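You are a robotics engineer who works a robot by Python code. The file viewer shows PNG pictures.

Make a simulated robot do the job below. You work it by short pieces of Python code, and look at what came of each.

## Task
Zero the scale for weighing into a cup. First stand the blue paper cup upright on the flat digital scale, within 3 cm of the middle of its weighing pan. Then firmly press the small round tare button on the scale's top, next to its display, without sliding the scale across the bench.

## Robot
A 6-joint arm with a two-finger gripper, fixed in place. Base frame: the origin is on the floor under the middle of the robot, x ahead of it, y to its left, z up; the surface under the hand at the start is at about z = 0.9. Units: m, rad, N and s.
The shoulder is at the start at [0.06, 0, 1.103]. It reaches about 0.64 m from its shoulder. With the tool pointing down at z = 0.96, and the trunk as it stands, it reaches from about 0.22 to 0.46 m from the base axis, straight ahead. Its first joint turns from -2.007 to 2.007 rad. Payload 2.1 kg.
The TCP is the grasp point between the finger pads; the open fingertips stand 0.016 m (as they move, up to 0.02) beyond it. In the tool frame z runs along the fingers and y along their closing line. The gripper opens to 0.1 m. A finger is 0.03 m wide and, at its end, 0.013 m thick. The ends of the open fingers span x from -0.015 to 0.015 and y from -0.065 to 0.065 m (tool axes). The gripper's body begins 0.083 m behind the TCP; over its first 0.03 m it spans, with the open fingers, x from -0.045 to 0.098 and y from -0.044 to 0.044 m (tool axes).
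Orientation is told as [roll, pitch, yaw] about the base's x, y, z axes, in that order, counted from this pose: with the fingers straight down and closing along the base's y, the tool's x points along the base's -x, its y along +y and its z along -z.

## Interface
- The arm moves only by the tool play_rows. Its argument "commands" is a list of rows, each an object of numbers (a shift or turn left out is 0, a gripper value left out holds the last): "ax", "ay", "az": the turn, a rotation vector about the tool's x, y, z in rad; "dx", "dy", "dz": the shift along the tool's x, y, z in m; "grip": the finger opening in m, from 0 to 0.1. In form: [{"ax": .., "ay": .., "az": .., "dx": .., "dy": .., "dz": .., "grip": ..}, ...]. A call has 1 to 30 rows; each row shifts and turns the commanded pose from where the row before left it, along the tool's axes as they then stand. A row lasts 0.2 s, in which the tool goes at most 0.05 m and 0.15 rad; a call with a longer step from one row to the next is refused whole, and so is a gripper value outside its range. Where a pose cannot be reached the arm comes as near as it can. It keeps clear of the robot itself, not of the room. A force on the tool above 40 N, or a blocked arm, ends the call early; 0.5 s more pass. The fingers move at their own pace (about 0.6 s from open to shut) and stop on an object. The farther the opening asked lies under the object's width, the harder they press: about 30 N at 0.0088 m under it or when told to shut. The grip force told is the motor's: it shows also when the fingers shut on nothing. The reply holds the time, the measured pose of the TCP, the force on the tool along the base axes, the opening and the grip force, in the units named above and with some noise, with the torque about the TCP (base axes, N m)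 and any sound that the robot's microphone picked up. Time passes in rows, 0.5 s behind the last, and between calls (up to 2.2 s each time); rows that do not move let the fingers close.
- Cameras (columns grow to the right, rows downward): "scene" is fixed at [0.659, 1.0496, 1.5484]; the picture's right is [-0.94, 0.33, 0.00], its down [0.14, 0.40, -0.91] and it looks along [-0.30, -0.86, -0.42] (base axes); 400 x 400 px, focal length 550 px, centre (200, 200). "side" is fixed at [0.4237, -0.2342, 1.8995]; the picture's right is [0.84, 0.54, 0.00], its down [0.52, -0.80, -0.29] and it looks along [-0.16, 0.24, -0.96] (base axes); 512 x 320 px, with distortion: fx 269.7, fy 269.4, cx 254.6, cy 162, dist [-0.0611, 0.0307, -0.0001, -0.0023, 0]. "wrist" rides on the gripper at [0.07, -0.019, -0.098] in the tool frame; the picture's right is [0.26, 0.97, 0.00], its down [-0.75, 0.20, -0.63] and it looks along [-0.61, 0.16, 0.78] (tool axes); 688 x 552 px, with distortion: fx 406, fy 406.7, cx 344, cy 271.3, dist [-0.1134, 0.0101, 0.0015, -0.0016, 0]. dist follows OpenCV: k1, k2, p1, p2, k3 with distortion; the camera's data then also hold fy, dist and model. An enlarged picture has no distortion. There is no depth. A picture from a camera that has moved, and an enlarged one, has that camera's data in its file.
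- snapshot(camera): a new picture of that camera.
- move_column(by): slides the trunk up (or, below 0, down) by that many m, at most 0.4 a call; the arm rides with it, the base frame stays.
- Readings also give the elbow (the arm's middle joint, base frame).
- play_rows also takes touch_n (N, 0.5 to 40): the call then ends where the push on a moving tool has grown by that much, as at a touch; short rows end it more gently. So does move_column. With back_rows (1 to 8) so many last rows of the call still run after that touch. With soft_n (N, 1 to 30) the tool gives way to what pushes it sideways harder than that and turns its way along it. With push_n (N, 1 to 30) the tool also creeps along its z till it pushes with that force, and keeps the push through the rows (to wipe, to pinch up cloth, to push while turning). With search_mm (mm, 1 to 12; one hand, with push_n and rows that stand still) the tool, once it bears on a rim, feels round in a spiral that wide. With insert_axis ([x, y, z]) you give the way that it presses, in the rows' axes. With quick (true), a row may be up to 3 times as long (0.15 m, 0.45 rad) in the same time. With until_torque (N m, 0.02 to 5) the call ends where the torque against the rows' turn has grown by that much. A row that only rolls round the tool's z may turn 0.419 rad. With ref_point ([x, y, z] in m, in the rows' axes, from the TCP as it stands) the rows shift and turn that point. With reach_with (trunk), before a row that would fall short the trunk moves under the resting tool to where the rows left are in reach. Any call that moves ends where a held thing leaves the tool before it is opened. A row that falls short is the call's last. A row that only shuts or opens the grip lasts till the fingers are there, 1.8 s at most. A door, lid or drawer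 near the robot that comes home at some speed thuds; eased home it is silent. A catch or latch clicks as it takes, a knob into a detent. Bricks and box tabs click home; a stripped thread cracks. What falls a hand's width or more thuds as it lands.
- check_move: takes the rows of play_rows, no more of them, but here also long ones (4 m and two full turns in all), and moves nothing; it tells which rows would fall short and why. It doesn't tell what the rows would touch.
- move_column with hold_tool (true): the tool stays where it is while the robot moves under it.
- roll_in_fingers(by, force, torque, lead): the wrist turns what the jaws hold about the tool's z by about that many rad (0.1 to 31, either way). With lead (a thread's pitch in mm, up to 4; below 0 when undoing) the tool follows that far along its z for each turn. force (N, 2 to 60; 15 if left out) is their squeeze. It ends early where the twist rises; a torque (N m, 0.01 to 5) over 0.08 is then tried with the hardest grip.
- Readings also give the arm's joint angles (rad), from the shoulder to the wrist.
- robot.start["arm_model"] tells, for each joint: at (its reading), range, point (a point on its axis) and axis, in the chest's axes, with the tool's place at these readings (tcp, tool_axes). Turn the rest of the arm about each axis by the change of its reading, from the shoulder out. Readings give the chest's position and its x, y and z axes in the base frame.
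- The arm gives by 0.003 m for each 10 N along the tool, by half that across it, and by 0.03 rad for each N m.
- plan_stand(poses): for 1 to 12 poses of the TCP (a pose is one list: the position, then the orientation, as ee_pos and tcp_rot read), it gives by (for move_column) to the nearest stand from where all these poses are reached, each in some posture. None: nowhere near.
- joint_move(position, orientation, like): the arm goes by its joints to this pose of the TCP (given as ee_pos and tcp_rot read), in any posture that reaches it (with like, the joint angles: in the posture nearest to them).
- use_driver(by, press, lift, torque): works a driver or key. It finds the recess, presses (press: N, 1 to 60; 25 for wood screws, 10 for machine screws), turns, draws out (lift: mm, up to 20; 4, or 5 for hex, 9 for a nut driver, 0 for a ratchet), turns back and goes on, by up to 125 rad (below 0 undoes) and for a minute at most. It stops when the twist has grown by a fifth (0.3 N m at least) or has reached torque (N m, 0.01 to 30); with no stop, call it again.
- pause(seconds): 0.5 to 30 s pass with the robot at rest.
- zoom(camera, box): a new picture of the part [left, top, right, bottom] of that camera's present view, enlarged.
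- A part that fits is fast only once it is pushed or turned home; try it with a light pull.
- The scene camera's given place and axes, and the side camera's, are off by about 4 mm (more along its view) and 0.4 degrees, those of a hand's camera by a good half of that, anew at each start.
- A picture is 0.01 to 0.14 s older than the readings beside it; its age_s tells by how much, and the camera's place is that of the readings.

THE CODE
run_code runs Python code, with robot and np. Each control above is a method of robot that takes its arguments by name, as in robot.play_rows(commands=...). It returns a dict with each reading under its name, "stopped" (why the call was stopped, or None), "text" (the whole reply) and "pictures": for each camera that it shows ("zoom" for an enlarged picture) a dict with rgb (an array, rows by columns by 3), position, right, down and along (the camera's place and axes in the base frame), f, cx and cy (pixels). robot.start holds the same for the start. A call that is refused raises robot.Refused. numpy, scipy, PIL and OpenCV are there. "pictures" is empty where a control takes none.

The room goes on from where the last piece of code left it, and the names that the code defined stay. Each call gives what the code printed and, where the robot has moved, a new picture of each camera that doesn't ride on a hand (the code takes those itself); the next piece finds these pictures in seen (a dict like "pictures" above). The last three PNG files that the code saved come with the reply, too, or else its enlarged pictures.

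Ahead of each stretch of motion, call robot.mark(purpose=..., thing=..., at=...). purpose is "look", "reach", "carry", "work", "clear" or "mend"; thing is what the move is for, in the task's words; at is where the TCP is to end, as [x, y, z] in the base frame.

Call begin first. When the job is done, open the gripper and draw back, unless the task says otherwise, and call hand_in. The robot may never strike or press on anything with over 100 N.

Request:
begin()

```text
The code runs in /workdir/runs/start0.
t: 0.0
ee_pos: [0.332, 0.0023, 1.1829]
tcp_rot: [0.0, -0.001, 0.001]
contact_force: [0.6, -0.5, 0.0]
wrist_torque: [-0.03, -0.01, -0.01]
opening: 0.1
finger_force: 0.0
joint angles: [-0.012, 0.314, 0.0, 0.888, 0.0, 1.939, 0.012]
elbow: [0.1569, 0.0014, 1.3034]
trunk travel left (down, up): [-0.738, 0.252]
chest position: [0.0004, -0.0001, 1.1029]
chest axes: [[1.0, 0.0, 0.0], [0.0, 1.0, -0.0002], [0.0, 0.0002, 1.0]]
at 0 s; pictures: scene, side
```

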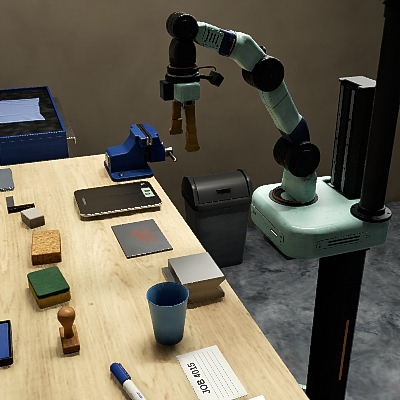

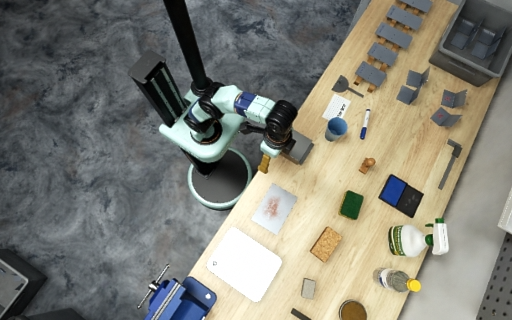

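```python
print(robot.start.keys())
print(robot.start['arm_model'])
for k,v in robot.start['pictures'].items():
    print(k,{a:b for a,b in v.items() if a!='rgb'})
z1=robot.zoom(camera='scene',box=[65,160,175,240])
z2=robot.zoom(camera='side',box=[195,215,295,315])
z3=robot.zoom(camera='scene',box=[125,260,225,360])
for z in (z1,z2,z3):
    for k,v in z['pictures'].items():
        print(k,v['rgb'].shape,{a:b for a,b in v.items() if a!='rgb'})
```

```text
dict_keys(['stopped', 'text', 't', 'ee_pos', 'tcp_rot', 'contact_force', 'wrist_torque', 'opening', 'finger_force', 'joint angles', 'elbow', 'trunk travel left (down, up)', 'chest position', 'chest axes', 'pictures', 'arm_model'])
{'at': [-0.01152, 0.31346, 0.0, 0.88837, 0.0, 1.93924, 0.01222], 'range': [[-1.95477, 1.95477], [-0.31416, 2.70526], [0.0, 0.0], [0.03491, 2.56563], [-2.86234, 2.86234], [-2.00713, 2.00713], [-3.00197, 3.00197]], 'point': [[0.06, -0.0002, -0.1], [0.06, -0.0002, 0.0], [0.0802, 0.0001, 0.0624], [0.1559, 0.0009, 0.1986], [0.2052, 0.0015, 0.2498], [0.3331, 0.0029, 0.2992], [0.3331, 0.003, 0.2292]], 'axis': [[0.0, 0.0002, -1.0], [-0.0116, 0.9999, 0.0002], [0.0, 0.0, 0.0], [-0.0116, 0.9999, 0.0002], [0.9327, 0.0107, 0.3606], [-0.0115, 0.9999, 0.0001], [0.0004, 0.0001, -1.0]], 'slides': [False, False, False, False, False, False, False], 'tcp': [0.3331, 0.003, 0.0792], 'tool_axes': [[-1.0, 0.0006, -0.0004], [0.0006, 1.0, 0.0001], [0.0004, 0.0001, -1.0]]}
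scene {'position': array([0.659 , 1.0496, 1.5484]), 'right': array([-0.9447,  0.3279,  0.    ]), 'down': array([ 0.1389,  0.4003, -0.9058]), 'along': array([-0.297 , -0.8557, -0.4237]), 'f': 549.5, 'cx': 200.0, 'cy': 200.0, 'age_s': 0.122}
wrist {'position': array([ 0.2625, -0.0155,  1.2806]), 'right': array([-0.2564,  0.9666,  0.0015]), 'down': array([0.751 , 0.1982, 0.6299]), 'along': array([ 0.6086,  0.1626, -0.7767]), 'f': 406.0, 'cx': 344.0, 'cy': 271.3, 'fy': 406.7, 'dist': array([-0.1134,  0.0101,  0.0015, -0.0016,  0.    ]), 'model': 'radial', 'age_s': 0.136}
side {'position': array([ 0.4237, -0.2342,  1.8995]), 'right': array([0.8405, 0.5418, 0.    ]), 'down': array([ 0.5184, -0.8041, -0.2911]), 'along': array([-0.1577,  0.2447, -0.9567]), 'f': 269.7, 'cx': 254.6, 'cy': 162.0, 'fy': 269.4, 'dist': array([-0.0611,  0.0307, -0.0001, -0.0023,  0.    ]), 'model': 'radial', 'age_s': 0.125}
zoom (400, 400, 3) {'position': array([0.659 , 1.0496, 1.5484]), 'right': array([-0.9447,  0.3279,  0.    ]), 'down': array([ 0.1389,  0.4003, -0.9058]), 'along': array([-0.297 , -0.8557, -0.4237]), 'f': 1998.2, 'cx': 490.9, 'cy': 200.0, 'age_s': 0.122}
zoom (320, 512, 3) {'position': array([ 0.4237, -0.2342,  1.8995]), 'right': array([0.8405, 0.5418, 0.    ]), 'down': array([ 0.5184, -0.8041, -0.2911]), 'along': array([-0.1577,  0.2447, -0.9567]), 'f': 838.8, 'cx': 285.5, 'cy': -165.6, 'age_s': 0.125}
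zoom (400, 400, 3) {'position': array([0.659 , 1.0496, 1.5484]), 'right': array([-0.9447,  0.3279,  0.    ]), 'down': array([ 0.1389,  0.4003, -0.9058]), 'along': array([-0.297 , -0.8557, -0.4237]), 'f': 2198.0, 'cx': 300.0, 'cy': -240.0, 'age_s': 0.122}
at 0 s; pictures: 002_zoom.png, 003_zoom.png, 004_zoom.png
```

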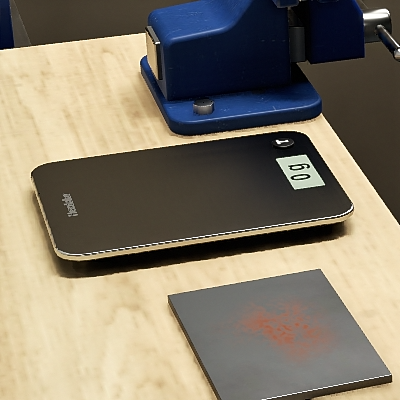

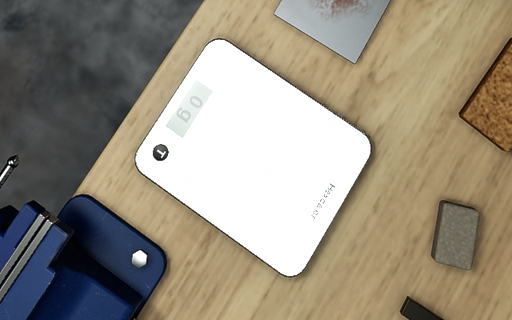

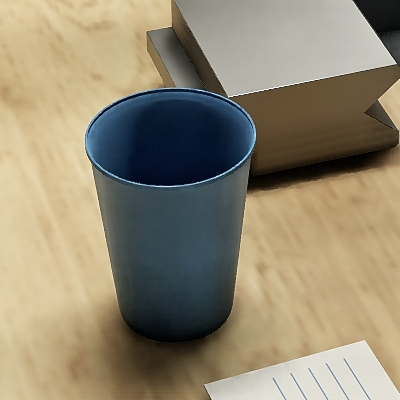

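```python
from PIL import Image
import cv2
def save(p,name,s=1):
    im=Image.fromarray(p['rgb'])
    if s!=1: im=im.resize((int(im.width*s),int(im.height*s)),Image.BICUBIC)
    im.save(name)
Z1=z1['pictures']['zoom'];Z2=z2['pictures']['zoom'];Z3=z3['pictures']['zoom']
Z4=robot.zoom(camera='side',box=[296,103,376,153])['pictures']['zoom']
W0=robot.snapshot(camera='wrist')['pictures']['wrist']
save(Z4,'a.png',2);save(W0,'b.png',1.5);save(Z3,'c.png',2)
print({a:b for a,b in Z4.items() if a!='rgb'})
```

```text
{'position': array([ 0.4237, -0.2342,  1.8995]), 'right': array([0.8405, 0.5418, 0.    ]), 'down': array([ 0.5184, -0.8041, -0.2911]), 'along': array([-0.1577,  0.2447, -0.9567]), 'f': 1683.8, 'cx': -259.2, 'cy': 375.4, 'age_s': 0.125}
at 0 s; pictures: a.png, b.png, c.png
```

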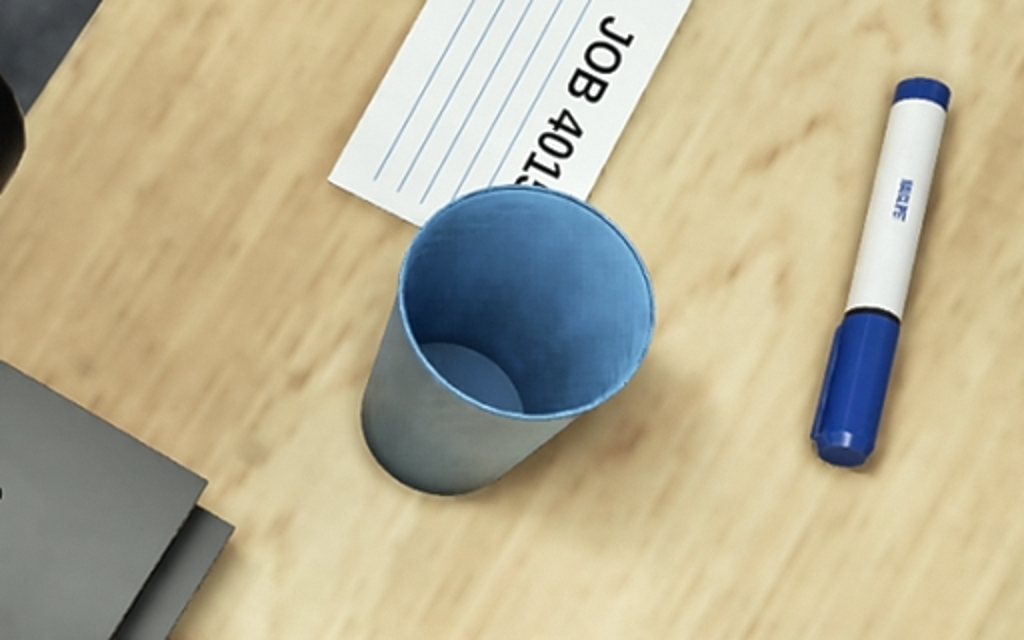

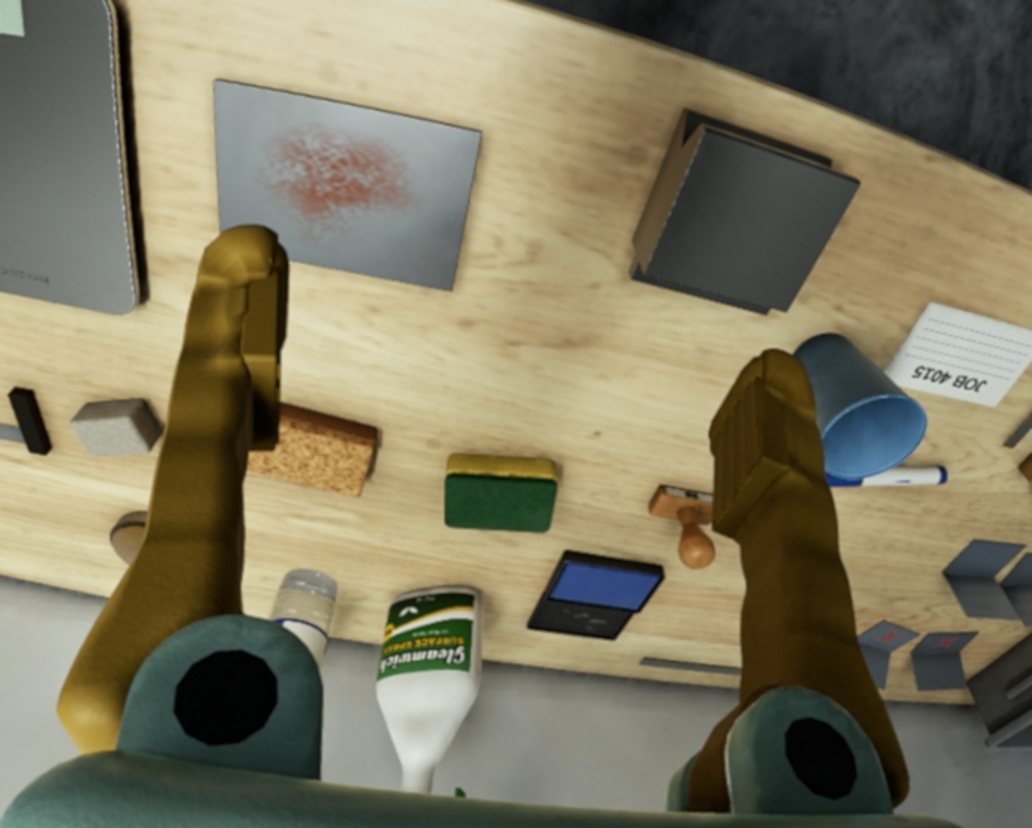

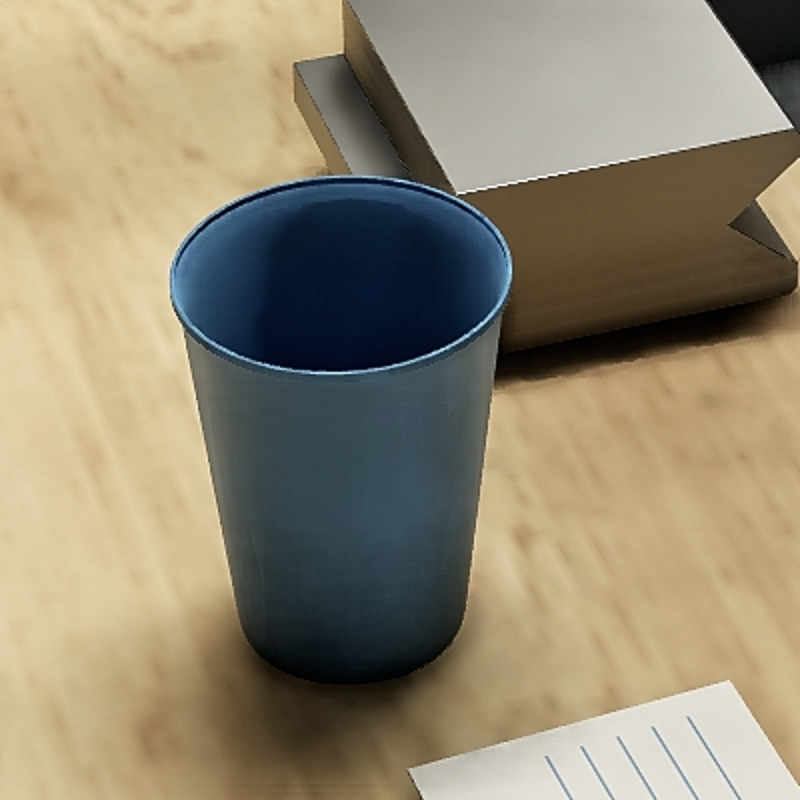

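```python
from scipy.optimize import least_squares
from scipy.spatial.transform import Rotation as Rot
def ray(p,u,v):
    fx=p['f'];fy=p.get('fy',fx)
    if 'dist' in p and p['dist'] is not None:
        K=np.array([[fx,0,p['cx']],[0,fy,p['cy']],[0,0,1.]])
        x,y=cv2.undistortPointsIter(np.array([[[u,v]]],float),K,np.array(p['dist'],float),None,None,(3,100,1e-9))[0,0]
    else:
        x=(u-p['cx'])/fx;y=(v-p['cy'])/fy
    d=x*np.array(p['right'])+y*np.array(p['down'])+np.array(p['along'])
    return np.array(p['position']),d/np.linalg.norm(d)
def proj(p,X):
    X=np.atleast_2d(X)-np.array(p['position'])
    x=X@p['right']/(X@p['along']);y=X@p['down']/(X@p['along'])
    if 'dist' in p and p['dist'] is not None:
        k1,k2,p1,p2,k3=p['dist'];r2=x*x+y*y
        g=1+k1*r2+k2*r2**2+k3*r2**3
        x,y=x*g+2*p1*x*y+p2*(r2+2*x*x),y*g+p1*(r2+2*y*y)+2*p2*x*y
    return np.c_[x*p['f']+p['cx'],y*p.get('fy',p['f'])+p['cy']]
def onz(p,u,v,z):
    o,d=ray(p,u,v);return o+d*(z-o[2])/d[2]
def tri(*obs):
    A=np.zeros((3,3));b=np.zeros(3);R=[ray(*o) for o in obs]
    for o,d in R:
        M=np.eye(3)-np.outer(d,d);A+=M;b+=M@o
    X=np.linalg.solve(A,b)
    return X.round(4),[round(float(np.linalg.norm(np.cross(X-o,d))),4) for o,d in R]
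print('rim',tri((Z3,341/2,275/2),(Z4,527/2,302/2)))
print('rim3',tri((Z3,341/2,275/2),(Z4,527/2,302/2),(W0,871/1.5,437/1.5)))
print('card',tri((Z3,730/2,681/2),(Z4,329/2,180/2)),tri((Z3,730/2,681/2),(Z4,329/2,180/2),(W0,931/1.5,303/1.5)))
print('anvil',tri((Z3,457/2,193/2),(Z4,207/2,482/2)),tri((Z3,457/2,193/2),(Z4,207/2,482/2),(W0,787/1.5,312/1.5)))
print('button',tri((Z1,283,143),(Z2,160.5,152.5)))
print('plate',tri((Z1,167,295),(Z2,356,63)),tri((Z1,321,269),(Z2,275,14),(W0,215/1.5,80/1.5)))
Z5=robot.zoom(camera='scene',box=[105,163,171,229])['pictures']['zoom']
Z6=robot.zoom(camera='side',box=[195,235,280,288])['pictures']['zoom']
save(Z5,'a.png',2);save(Z6,'b.png',2);save(Z2,'c.png',2)
```

```text
rim (array([0.4543, 0.279 , 0.995 ]), [0.0031, 0.0031])
rim3 (array([0.4535, 0.279 , 0.994 ]), [0.0025, 0.0038, 0.0017])
card (array([0.3833, 0.3329, 0.9067]), [0.0032, 0.0032]) (array([0.3828, 0.333 , 0.9066]), [0.0028, 0.0037, 0.001])
anvil (array([0.4027, 0.1978, 0.9535]), [0.0028, 0.0028]) (array([0.4021, 0.1982, 0.9533]), [0.0022, 0.0034, 0.0013])
button (array([ 0.3432, -0.3626,  0.925 ]), [0.0017, 0.0017])
plate (array([ 0.4735, -0.166 ,  0.911 ]), [0.002, 0.002]) (array([ 0.365 , -0.1682,  0.91  ]), [0.003, 0.0038, 0.0025])
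at 0 s; pictures: a.png, b.png, c.png
```

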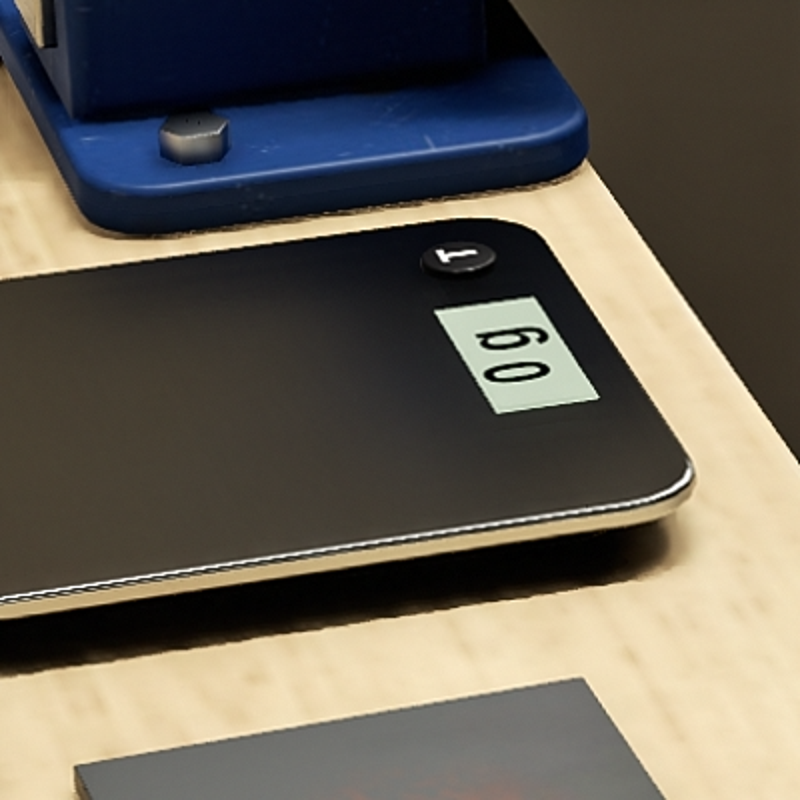

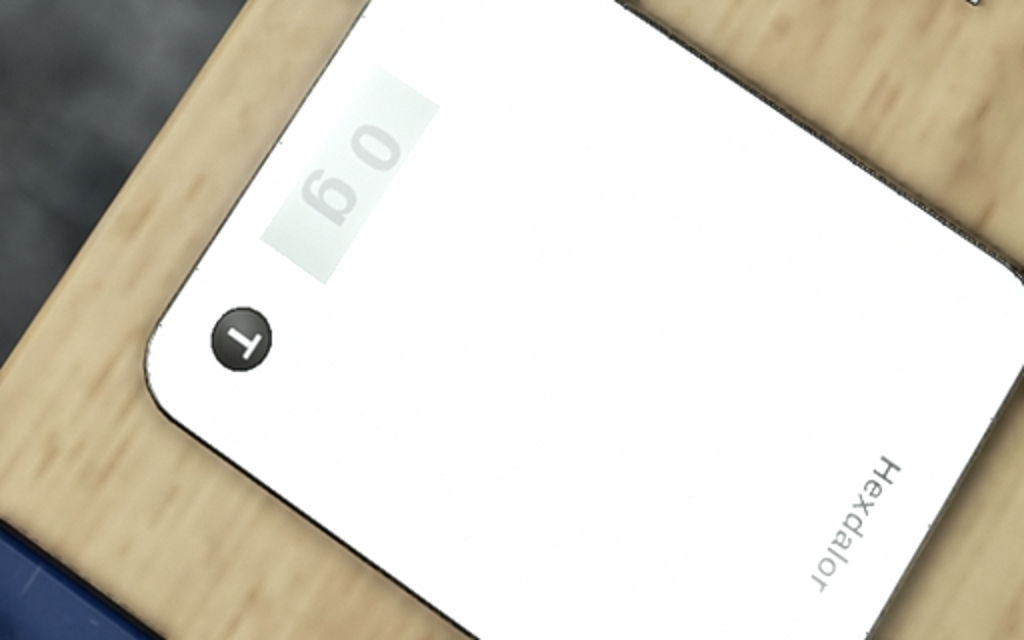

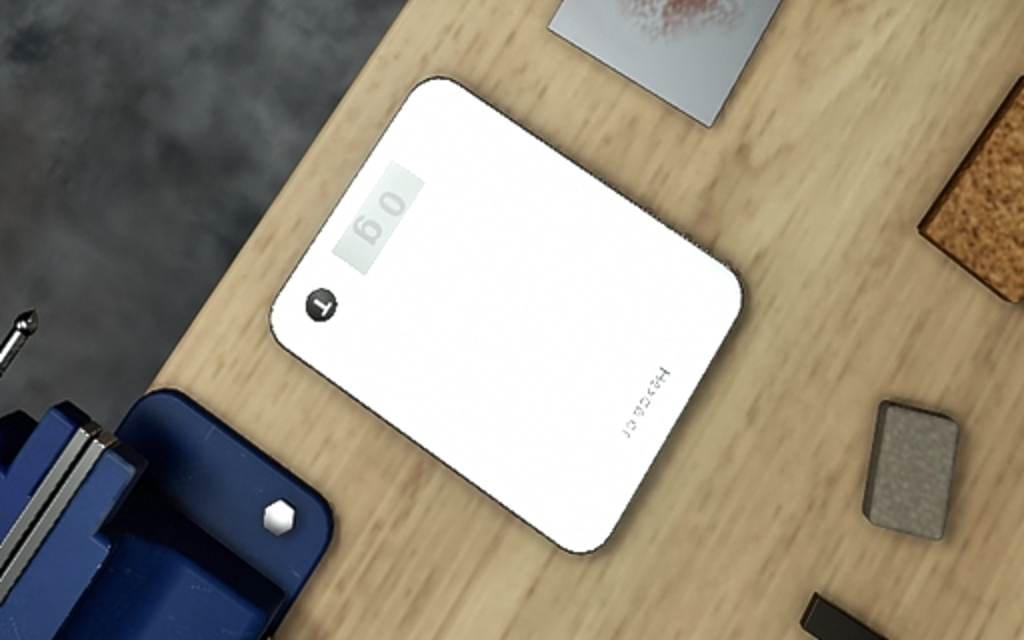

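```python
print('disp',tri((Z5,434/2,308/2),(Z6,326/2,284/2)),tri((Z5,535/2,296/2),(Z6,260/2,238/2)),tri((Z5,498/2,414/2),(Z6,440/2,105/2),(W0,24/1.5,36/1.5)))
g=Z2['rgb'].min(2)>215
n,l,st,c=cv2.connectedComponentsWithStats(g.astype(np.uint8))
i=1+np.argmax(st[1:,4]);cn=max(cv2.findContours((l==i).astype(np.uint8),cv2.RETR_EXTERNAL,cv2.CHAIN_APPROX_NONE)[0],key=len)[:,0]
P=np.array([onz(Z2,u+.5,v+.5,0.923) for u,v in cn])
print(cv2.minAreaRect((P[:,:2]*1000).astype(np.float32)))
print('btn d',onz(Z6,211/2,339/2,.925),onz(Z6,272/2,339/2,.925))
def circ(p,pts,z,s=2):
    Q=np.array([onz(p,u/s,v/s,z)[:2] for u,v in pts])
    r=least_squares(lambda a:np.linalg.norm(Q-a[:2],axis=1)-a[2],[*Q.mean(0),.03]);return r.x.round(4),np.abs(r.fun).max().round(4)
print(circ(Z3,[(170,280),(340,175),(513,265),(340,377),(200,345),(480,335)],.994))
print(circ(Z4,[(398,290),(520,184),(656,310),(540,420),(420,230),(625,385)],.994))
print(circ(Z3,[(240,630),(280,672),(345,685),(420,668),(464,620)],.905))
print(circ(Z4,[(361,415),(380,465),(440,495),(490,483)],.905))
Z7=robot.zoom(camera='scene',box=[95,110,185,200])['pictures']['zoom']
Z8=robot.zoom(camera='side',box=[125,255,229,320])['pictures']['zoom']
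save(Z7,'a.png',2);save(Z8,'b.png',2)
for pit in (0,-.2,-.4,-.6,-.8):
    print(pit,robot.plan_stand(poses=[[.454,.279,.97,0,pit,.61],[.454,.279,1.06,0,pit,.61],[.43,-.305,.99,0,pit,-.69],[.343,-.363,.94,0,0,-.9]])['text'])
```

```text
disp (array([ 0.3552, -0.3372,  0.9246]), [0.0016, 0.0016]) (array([ 0.3315, -0.3373,  0.9241]), [0.002, 0.002]) (array([ 0.3553, -0.2765,  0.9222]), [0.0025, 0.0025, 0.0031])
((430.2819519042969, -308.84130859375), (164.75001525878906, 215.10580444335938), 89.75761413574219)
btn d [ 0.33749412 -0.36773223  0.925     ] [ 0.35227066 -0.35820702  0.925     ]
(array([0.4507, 0.2773, 0.038 ]), np.float64(0.0009))
(array([0.4572, 0.2792, 0.0375]), np.float64(0.0003))
(array([0.4514, 0.2804, 0.0257]), np.float64(0.0002))
(array([0.4568, 0.2775, 0.0252]), np.float64(0.0))
0 by: None
-0.2 by: None
-0.4 by: None
-0.6 by: None
-0.8 by: None
at 0 s; pictures: scene, side, a.png, b.png
```

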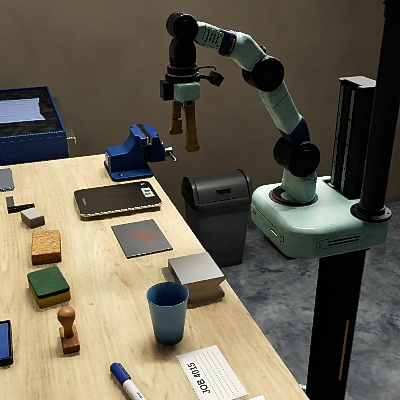

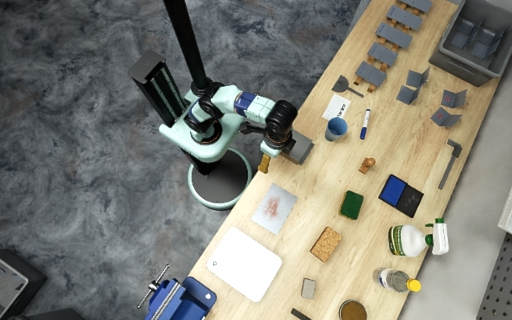

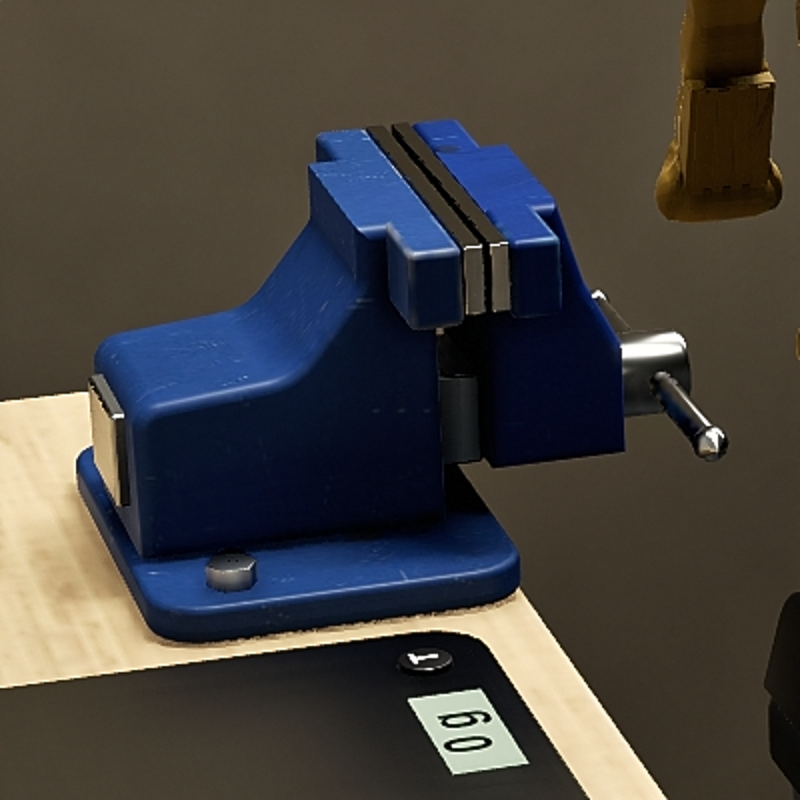

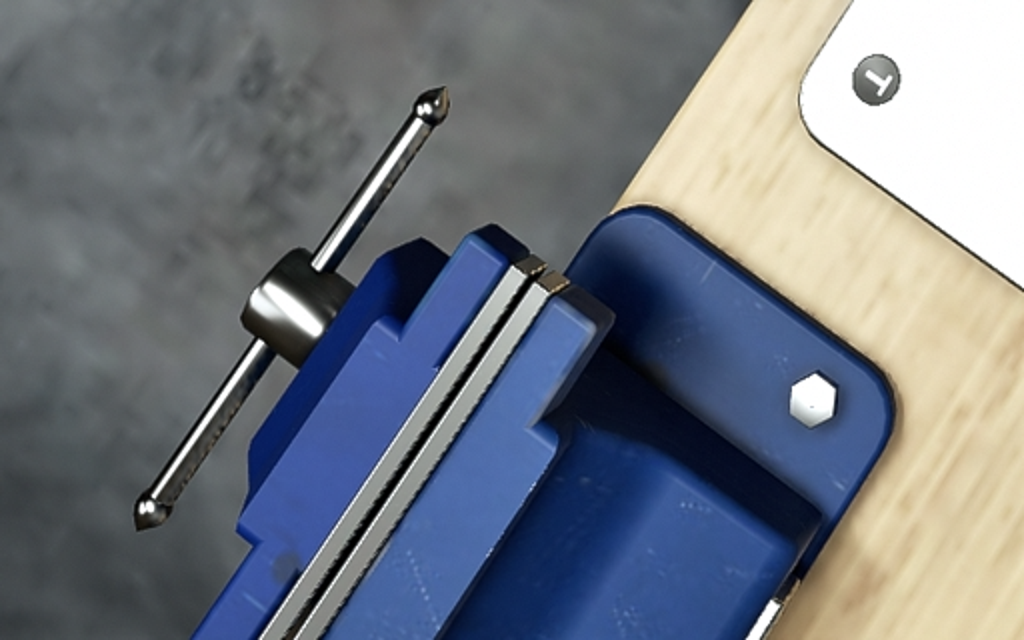

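```python
print('vise',tri((Z7,466/2,246/2),(Z8,553/2,293/2)),tri((Z7,712/2,443/2),(Z8,432/2,106/2)))
F1=robot.zoom(camera='scene',box=[152,93,218,159])['pictures']['zoom']
F2=robot.zoom(camera='side',box=[225,130,310,183])['pictures']['zoom']
F3=robot.zoom(camera='scene',box=[135,45,245,155])['pictures']['zoom']
R0=np.diag([-1.,1,-1])
def Rof(rpy): return Rot.from_euler('xyz',rpy).as_matrix()@R0
def rpyof(R): return Rot.from_matrix(R@R0.T).as_euler('xyz')
def draw(p,pts,name,s=2,col=(255,0,0)):
    im=cv2.resize(p['rgb'],None,fx=s,fy=s,interpolation=cv2.INTER_CUBIC).copy()
    for u,v in proj(p,np.array(pts)):
        cv2.circle(im,(int(round(u*s)),int(round(v*s))),2,col,-1)
    Image.fromarray(im).save(name)
p0=np.array(robot.start['ee_pos']);Rs=Rof(robot.start['tcp_rot'])
pts=[p0+Rs@np.array([x,y,z]) for x in(-.015,0,.015) for y in(-.05,.05) for z in(-.02,0,.016)]
draw(F1,pts,'a.png');draw(F2,pts,'b.png');draw(W0,pts,'c.png')
```

```text
vise (array([ 0.3023, -0.4552,  1.0304]), [0.0021, 0.0021]) (array([ 0.22  , -0.4503,  0.9524]), [0.0016, 0.0016])
at 0 s; pictures: a.png, b.png, c.png
```

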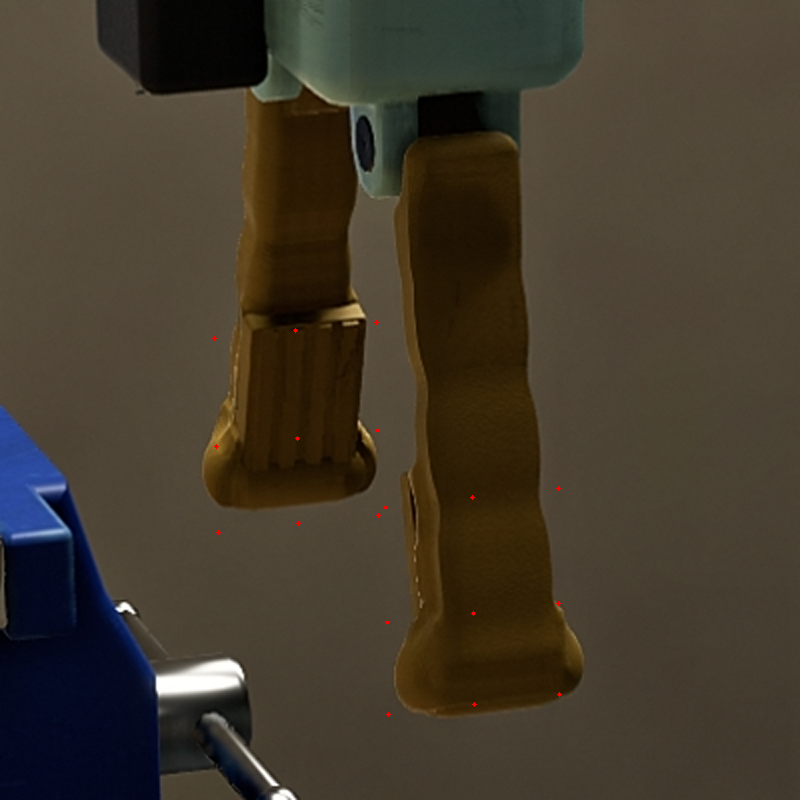

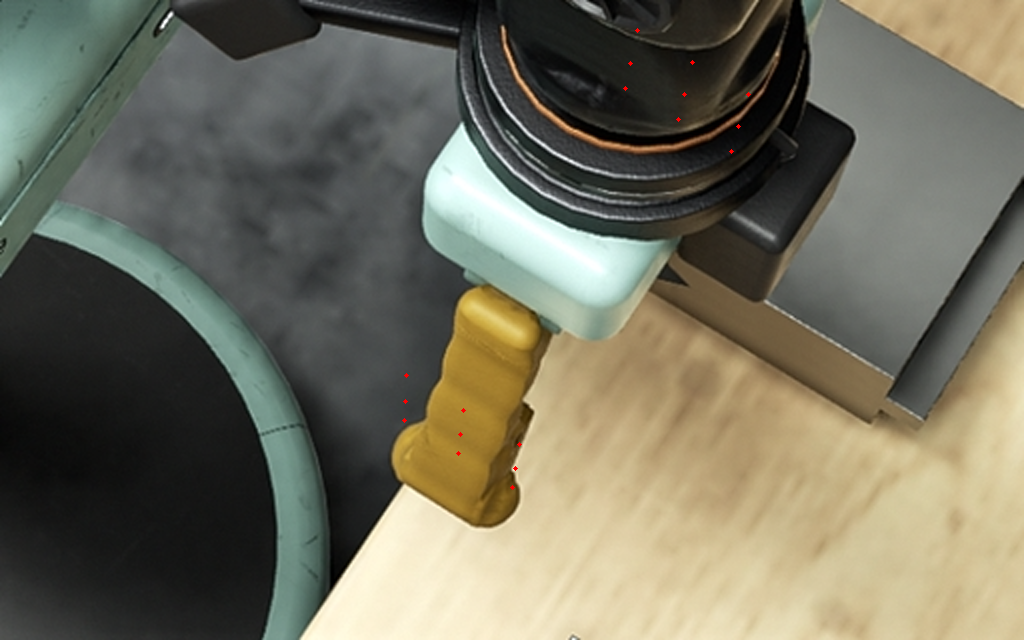

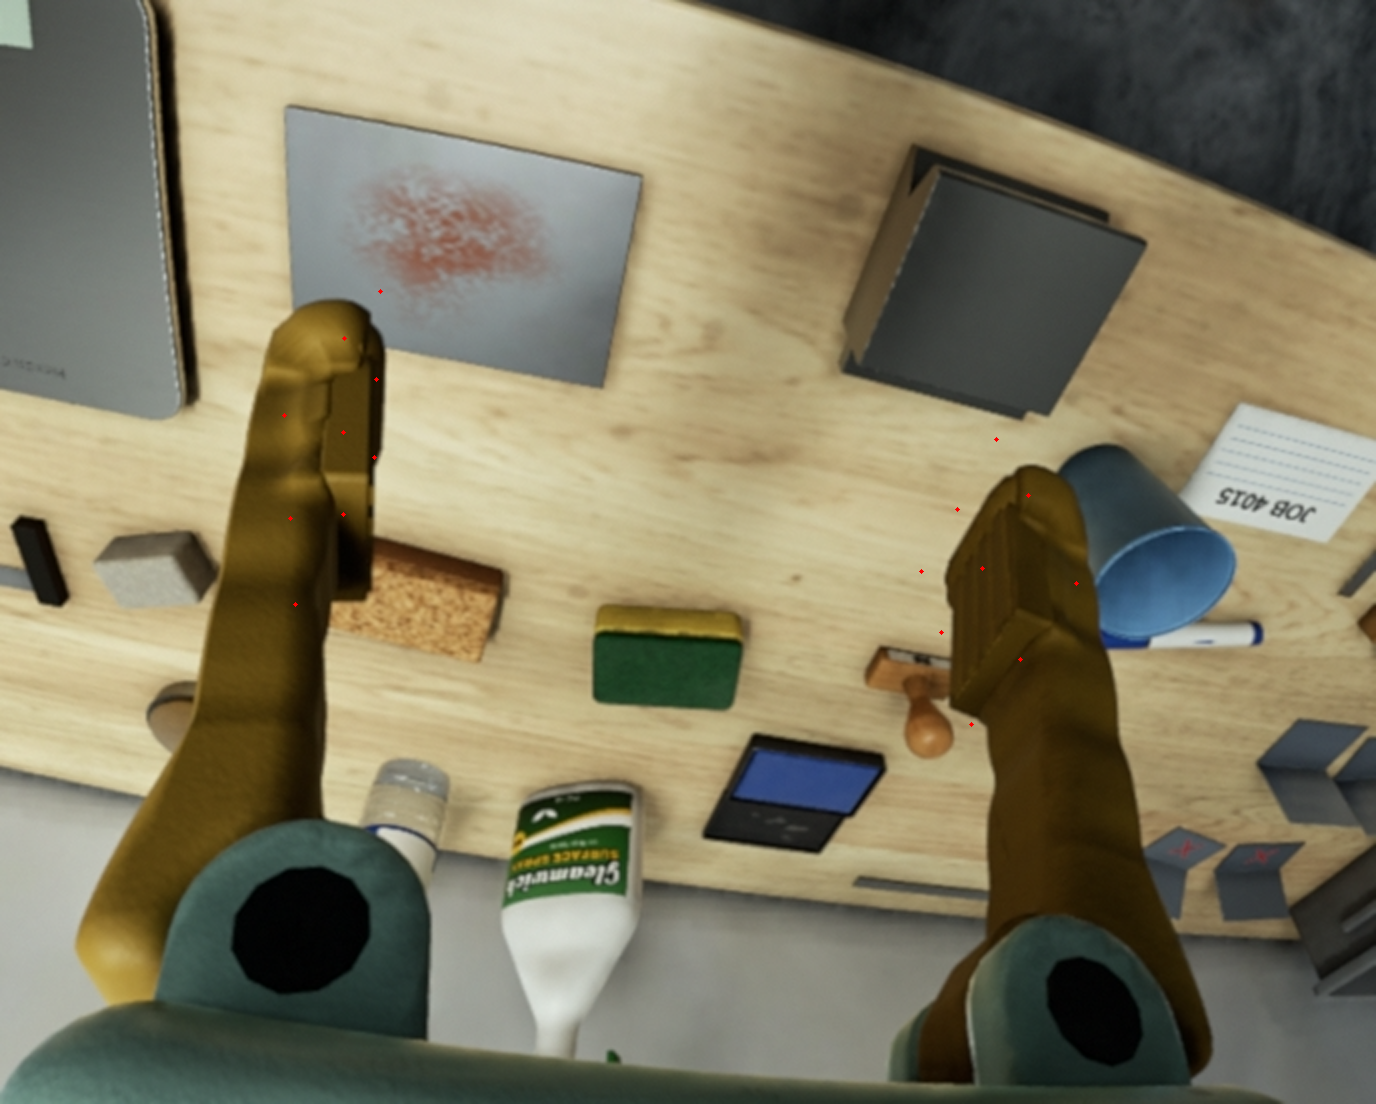

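```python
from scipy.spatial.transform import Slerp
from math import comb
def bez(P,n,ease=True):
    P=np.array(P,float);m=len(P)-1
    t=np.linspace(0,1,400)
    C=sum(comb(m,i)*((1-t)**(m-i)*t**i)[:,None]*P[i] for i in range(m+1))
    L=np.r_[0,np.cumsum(np.linalg.norm(np.diff(C,axis=0),axis=1))]
    u=np.arange(1,n+1)/n
    s=(0.35*u+0.65*(3*u**2-2*u**3)) if ease else u
    return np.c_[[np.interp(s*L[-1],L,C[:,k]) for k in range(3)]].T,s
def mkrows(p,R,ps,Rs_,grips=None):
    rows=[]
    for i,(q,S) in enumerate(zip(ps,Rs_)):
        d=R.T@(q-p);a=Rot.from_matrix(R.T@S).as_rotvec()
        r=dict(dx=d[0],dy=d[1],dz=d[2],ax=a[0],ay=a[1],az=a[2])
        if grips is not None and grips[i] is not None:r['grip']=grips[i]
        rows.append({k:float(v) for k,v in r.items()});p,R=q,S
    return rows
def path(p,e,ctrl,e1,n,grips=None,turn_by=1.0):
    ps,s=bez([p]+list(ctrl),n)
    e=np.array(e,float);e1=np.array(e1,float)
    return mkrows(np.array(p),Rof(e),ps,[Rof(e+(e1-e)*min(1,k/turn_by)) for k in s],grips)
cup=np.array([.4535,.279]);TH=.55
yawc=np.arctan2(cup[1],cup[0]-.06)
eg=np.array([0,-TH,yawc]);Rg=Rof(eg);print(Rg)
pg=np.r_[cup,.971]+.008*Rg[:,2]
ppre=pg-.085*Rg[:,2]
print(pg,ppre)
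rows=path(p0,robot.start['tcp_rot'],[ppre-.11*Rg[:,2],ppre],eg,11,turn_by=.95)
print(robot.check_move(commands=rows+[dict(dz=.085)])['text'])
tgt=np.array([.438,-.308]);yaws=np.arctan2(tgt[1],tgt[0]-.06)
es=np.array([0,-TH,yaws]);pp=np.r_[tgt,.989]+.008*Rof(es)[:,2]
print(robot.plan_stand(poses=[[*pg,*eg],[*(pg+[0,0,.06]),*eg],[*pp,*es],[*(pp+[0,0,.04]),*es]])['text'])
for th in (.15,.2,.25,.3,.35):
    print(th,robot.plan_stand(poses=[[.343,-.363,.94,0,-th,-.908]])['text'])
```

```text
[[-0.69545504 -0.57839115  0.42638711]
 [-0.49309264  0.81575957  0.30231767]
 [-0.52268723  0.         -0.85252452]]
[0.4569111  0.28141854 0.9641798 ] [0.42066819 0.25572154 1.03664439]
every row is in reach
by: 0.1
0.15 by: None
0.2 by: None
0.25 by: None
0.3 by: 0.0
0.35 by: 0.0
at 0 s; pictures: scene, side
```

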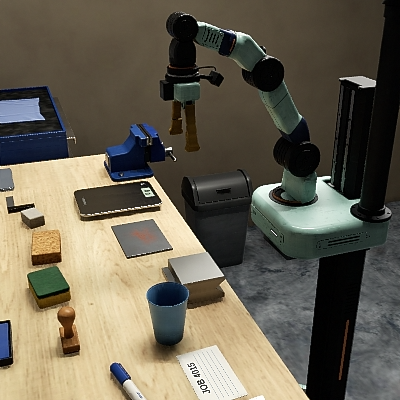

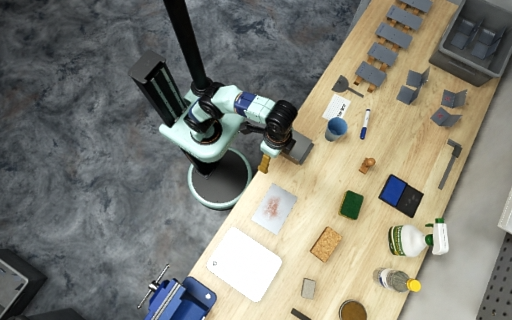

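```python
def wd(p,R):
    return np.linalg.norm(np.array(p)-.22*R[:,2]-np.array([.06,0,1.103]))
for th in (.55,.6,.65):
    eg_=np.array([0,-th,yawc]);es_=np.array([0,-th,yaws]);Rg_=Rof(eg_);Rp_=Rof(es_)
    pg_=np.r_[cup,.971]+.008*Rg_[:,2];pp_=np.r_[tgt,.989]+.008*Rp_[:,2]
    eb=np.array([0,-.3,-.908]);Rb=Rof(eb);pb=np.array([.339,-.357,.945])
    ps=[pg_-.085*Rg_[:,2],pg_,pg_+[0,0,.05],np.array([.47,0,1.05]),pp_+[0,0,.03],pp_,pp_-.08*Rp_[:,2],pb-.08*Rb[:,2],pb+[0,0,.02],pb]
    RR=[Rg_,Rg_,Rg_,Rof([0,-th,0]),Rp_,Rp_,Rp_,Rb,Rb,Rb]
    print(th,[round(wd(a,b),3) for a,b in zip(ps,RR)])
    print(robot.check_move(commands=mkrows(p0,Rs,ps,RR))['text'])
    print([robot.plan_stand(poses=[[*a,*rpyof(b)]])['text'] for a,b in zip(ps,RR)])
save(F3,'a.png',2)
```

```text
0.55 [np.float64(0.349), np.float64(0.375), np.float64(0.384), np.float64(0.324), np.float64(0.389), np.float64(0.383), np.float64(0.361), np.float64(0.386), np.float64(0.395), np.float64(0.392)]
every row is in reach
['by: 0.1', 'by: 0.0', 'by: 0.1', 'by: 0.0', 'by: 0.1', 'by: 0.1', 'by: 0.1', 'by: 0.1', 'by: 0.1', 'by: 0.0']
0.6 [np.float64(0.334), np.float64(0.365), np.float64(0.374), np.float64(0.313), np.float64(0.379), np.float64(0.373), np.float64(0.347), np.float64(0.386), np.float64(0.395), np.float64(0.392)]
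every row is in reach
['by: 0.0', 'by: 0.0', 'by: 0.1', 'by: 0.0', 'by: 0.1', 'by: 0.0', 'by: 0.1', 'by: 0.1', 'by: 0.1', 'by: 0.0']
0.65 [np.float64(0.32), np.float64(0.356), np.float64(0.365), np.float64(0.303), np.float64(0.369), np.float64(0.363), np.float64(0.333), np.float64(0.386), np.float64(0.395), np.float64(0.392)]
every row is in reach
['by: 0.0', 'by: 0.0', 'by: 0.1', 'by: 0.0', 'by: 0.1', 'by: 0.0', 'by: 0.0', 'by: 0.1', 'by: 0.1', 'by: 0.0']
at 0 s; pictures: scene, side, a.png
```

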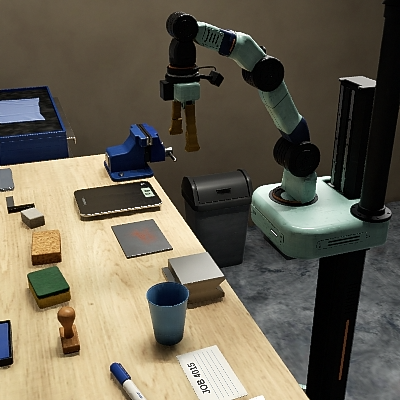

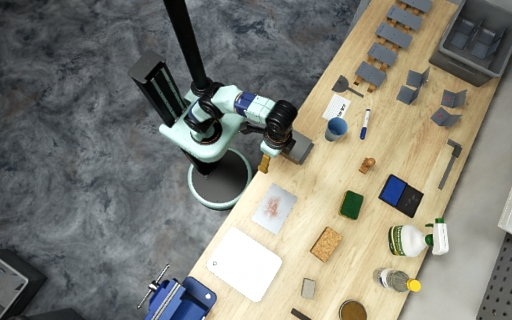

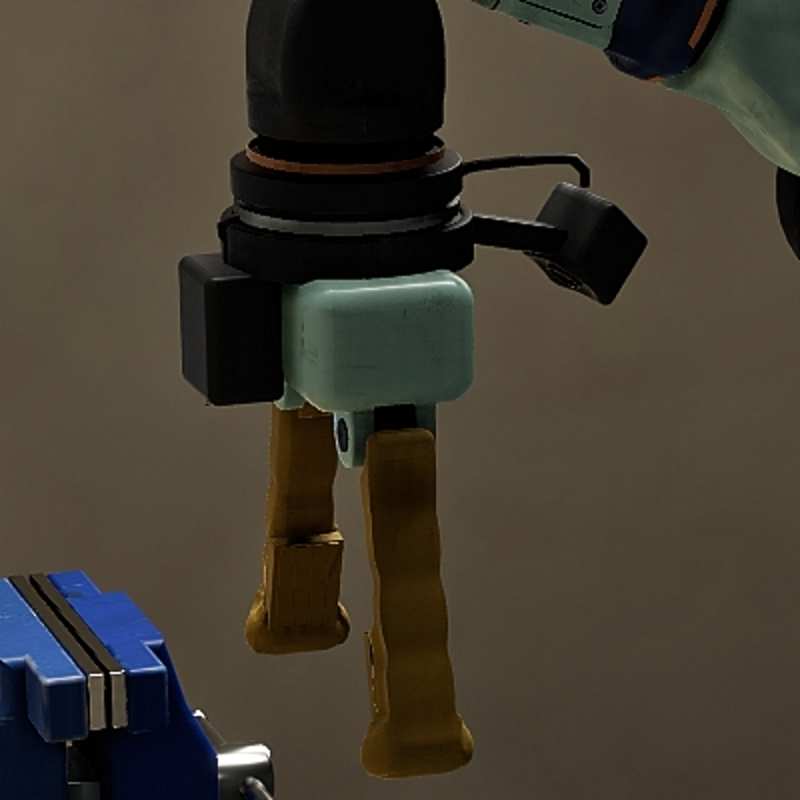

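```python
TH=.6
eg=np.array([0,-TH,yawc]);Rg=Rof(eg)
pg=np.r_[cup,.971]+.008*Rg[:,2];ppre=pg-.085*Rg[:,2]
rows=path(p0,robot.start['tcp_rot'],[ppre-.11*Rg[:,2],ppre],eg,10,turn_by=.95)
print(max(np.linalg.norm([r['dx'],r['dy'],r['dz']]) for r in rows),max(np.linalg.norm([r['ax'],r['ay'],r['az']]) for r in rows))
t=robot.check_move(commands=rows)['text'];print(t)
assert 'every row' in t
robot.mark(purpose='reach',thing='blue paper cup',at=pg.tolist())
r=robot.play_rows(commands=rows);print(r['text'],ppre,eg)
W1=robot.snapshot(camera='wrist')['pictures']['wrist']
an=np.linspace(0,2*np.pi,36,endpoint=False)
def ring(c,rad,z): return [[c[0]+rad*np.cos(a),c[1]+rad*np.sin(a),z] for a in an]
draw(W1,ring(cup,.0377,.994)+ring(cup,.0255,.905),'a.png')
```

```text
0.041259640831995674 0.11862101114543923
every row is in reach
t: 2.6
ee_pos: [0.4209, 0.2554, 1.0333]
tcp_rot: [0.0, -0.599, 0.613]
contact_force: [-0.1, -0.3, 0.0]
wrist_torque: [-0.01, 0.0, -0.03]
opening: 0.1
finger_force: 0.1
joint angles: [-0.618, 0.469, 0.0, 1.599, -0.009, 0.473, 0.01]
elbow: [0.1609, 0.0723, 1.2848]
joints allow a turn about the tool's z of: [2.967, -2.967]
trunk travel left (down, up): [-0.738, 0.252]
chest position: [0.0003, -0.0001, 1.1029]
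chest axes: [[1.0, 0.0, 0.0001], [0.0, 1.0, -0.0001], [-0.0001, 0.0001, 1.0]] [0.41803284 0.25385302 1.03455084] [ 0.        -0.6        0.6167551]
at 3 s; pictures: scene, side, a.png
```

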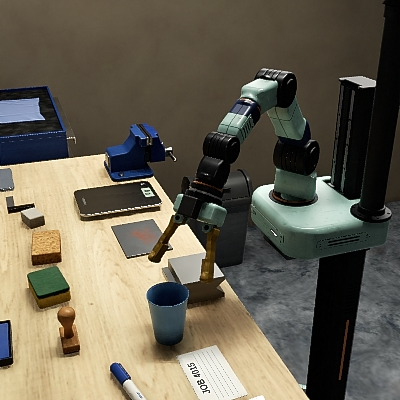

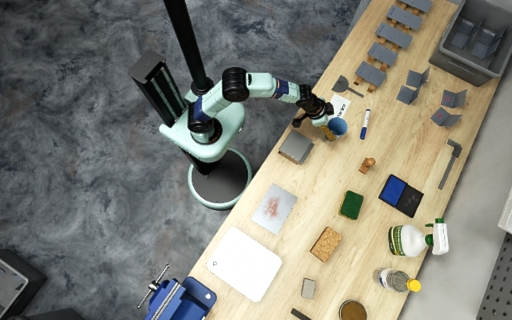

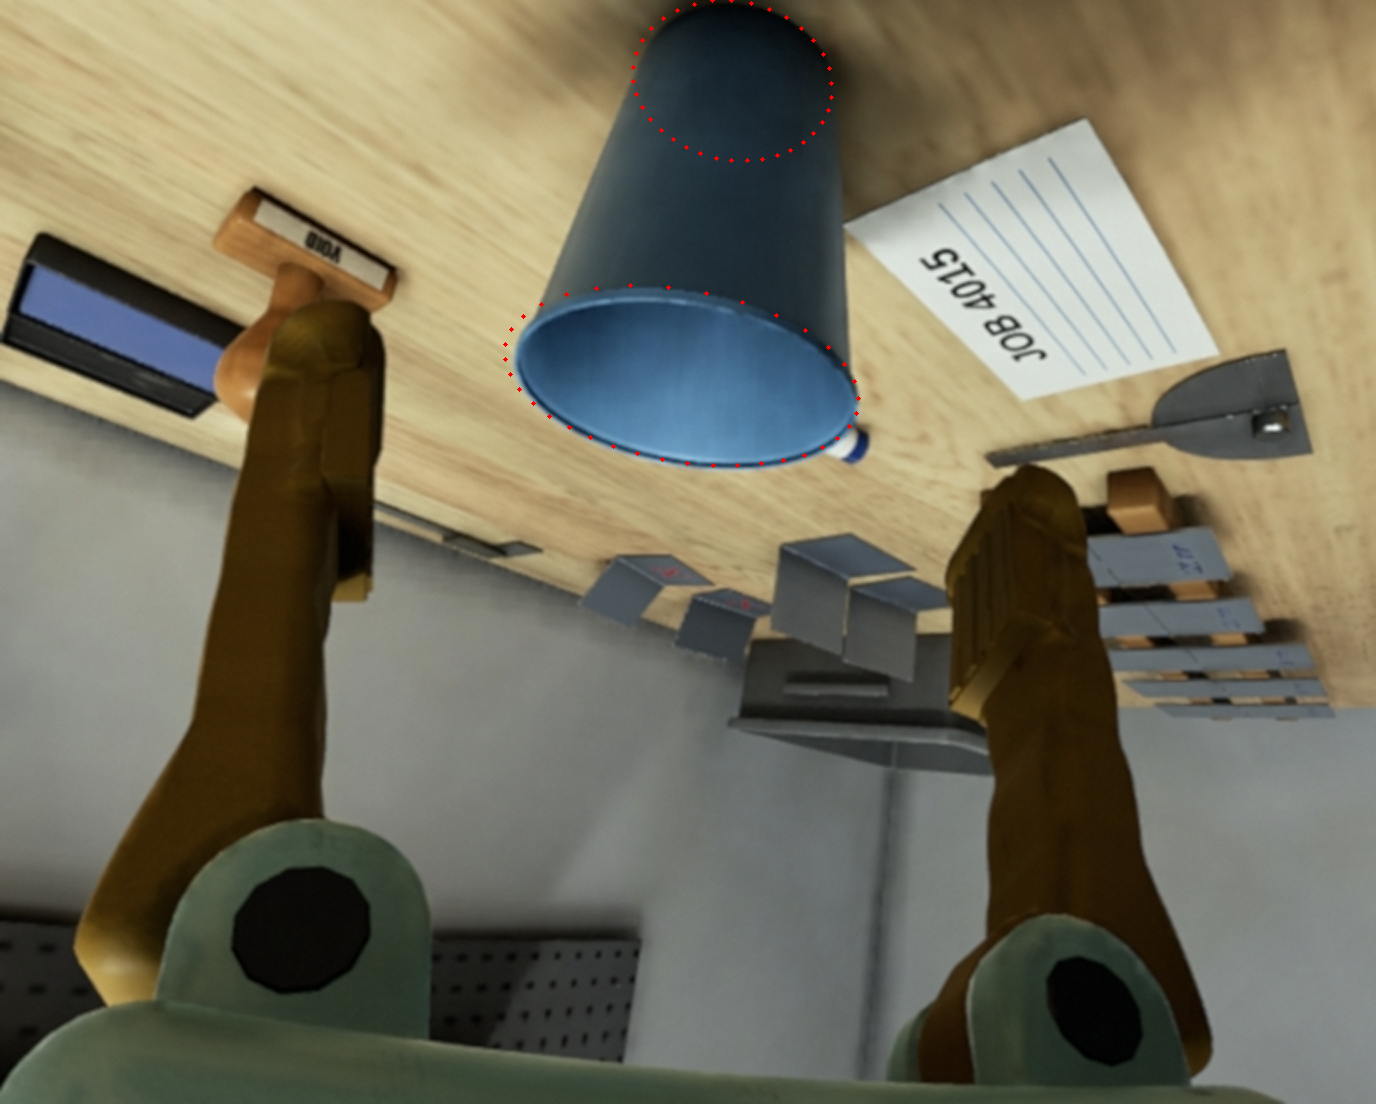

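```python
s=robot.snapshot(camera='wrist');print(s['text'],s.keys())
pc=np.array(r['ee_pos']);ec=np.array(r['tcp_rot'])
cup=np.array([.454,.2795]);pg=np.r_[cup,.971]+.008*Rg[:,2]
rows=path(pc,ec,[pg],ec,5)+[dict(grip=.066)]
r=robot.play_rows(commands=rows);print(r['text'],pg)
W2=robot.snapshot(camera='wrist')['pictures']['wrist']
draw(W2,ring(cup,.0377,.994)+ring(cup,.0255,.905),'a.png')
save(robot.zoom(camera='scene',box=[125,245,240,360])['pictures']['zoom'],'b.png',2)
```

```text
taken dict_keys(['stopped', 'text', 'taken', 'pictures'])
t: 4.9
ee_pos: [0.4571, 0.2826, 0.9654]
tcp_rot: [0.001, -0.599, 0.613]
contact_force: [0.3, 1.0, 0.9]
wrist_torque: [0.03, 0.02, -0.01]
opening: 0.0667
finger_force: 2.6
joint angles: [-0.62, 0.803, 0.0, 1.354, -0.01, 0.384, 0.016]
elbow: [0.2025, 0.1027, 1.2321]
joints allow a turn about the tool's z of: [2.967, -2.967]
trunk travel left (down, up): [-0.738, 0.252]
chest position: [0.0002, -0.0, 1.1029]
chest axes: [[1.0, 0.0001, 0.0002], [-0.0001, 1.0, -0.0003], [-0.0002, 0.0003, 1.0]] [0.4576849  0.28211267 0.96439732]
at 5 s; pictures: scene, side, a.png, b.png
```

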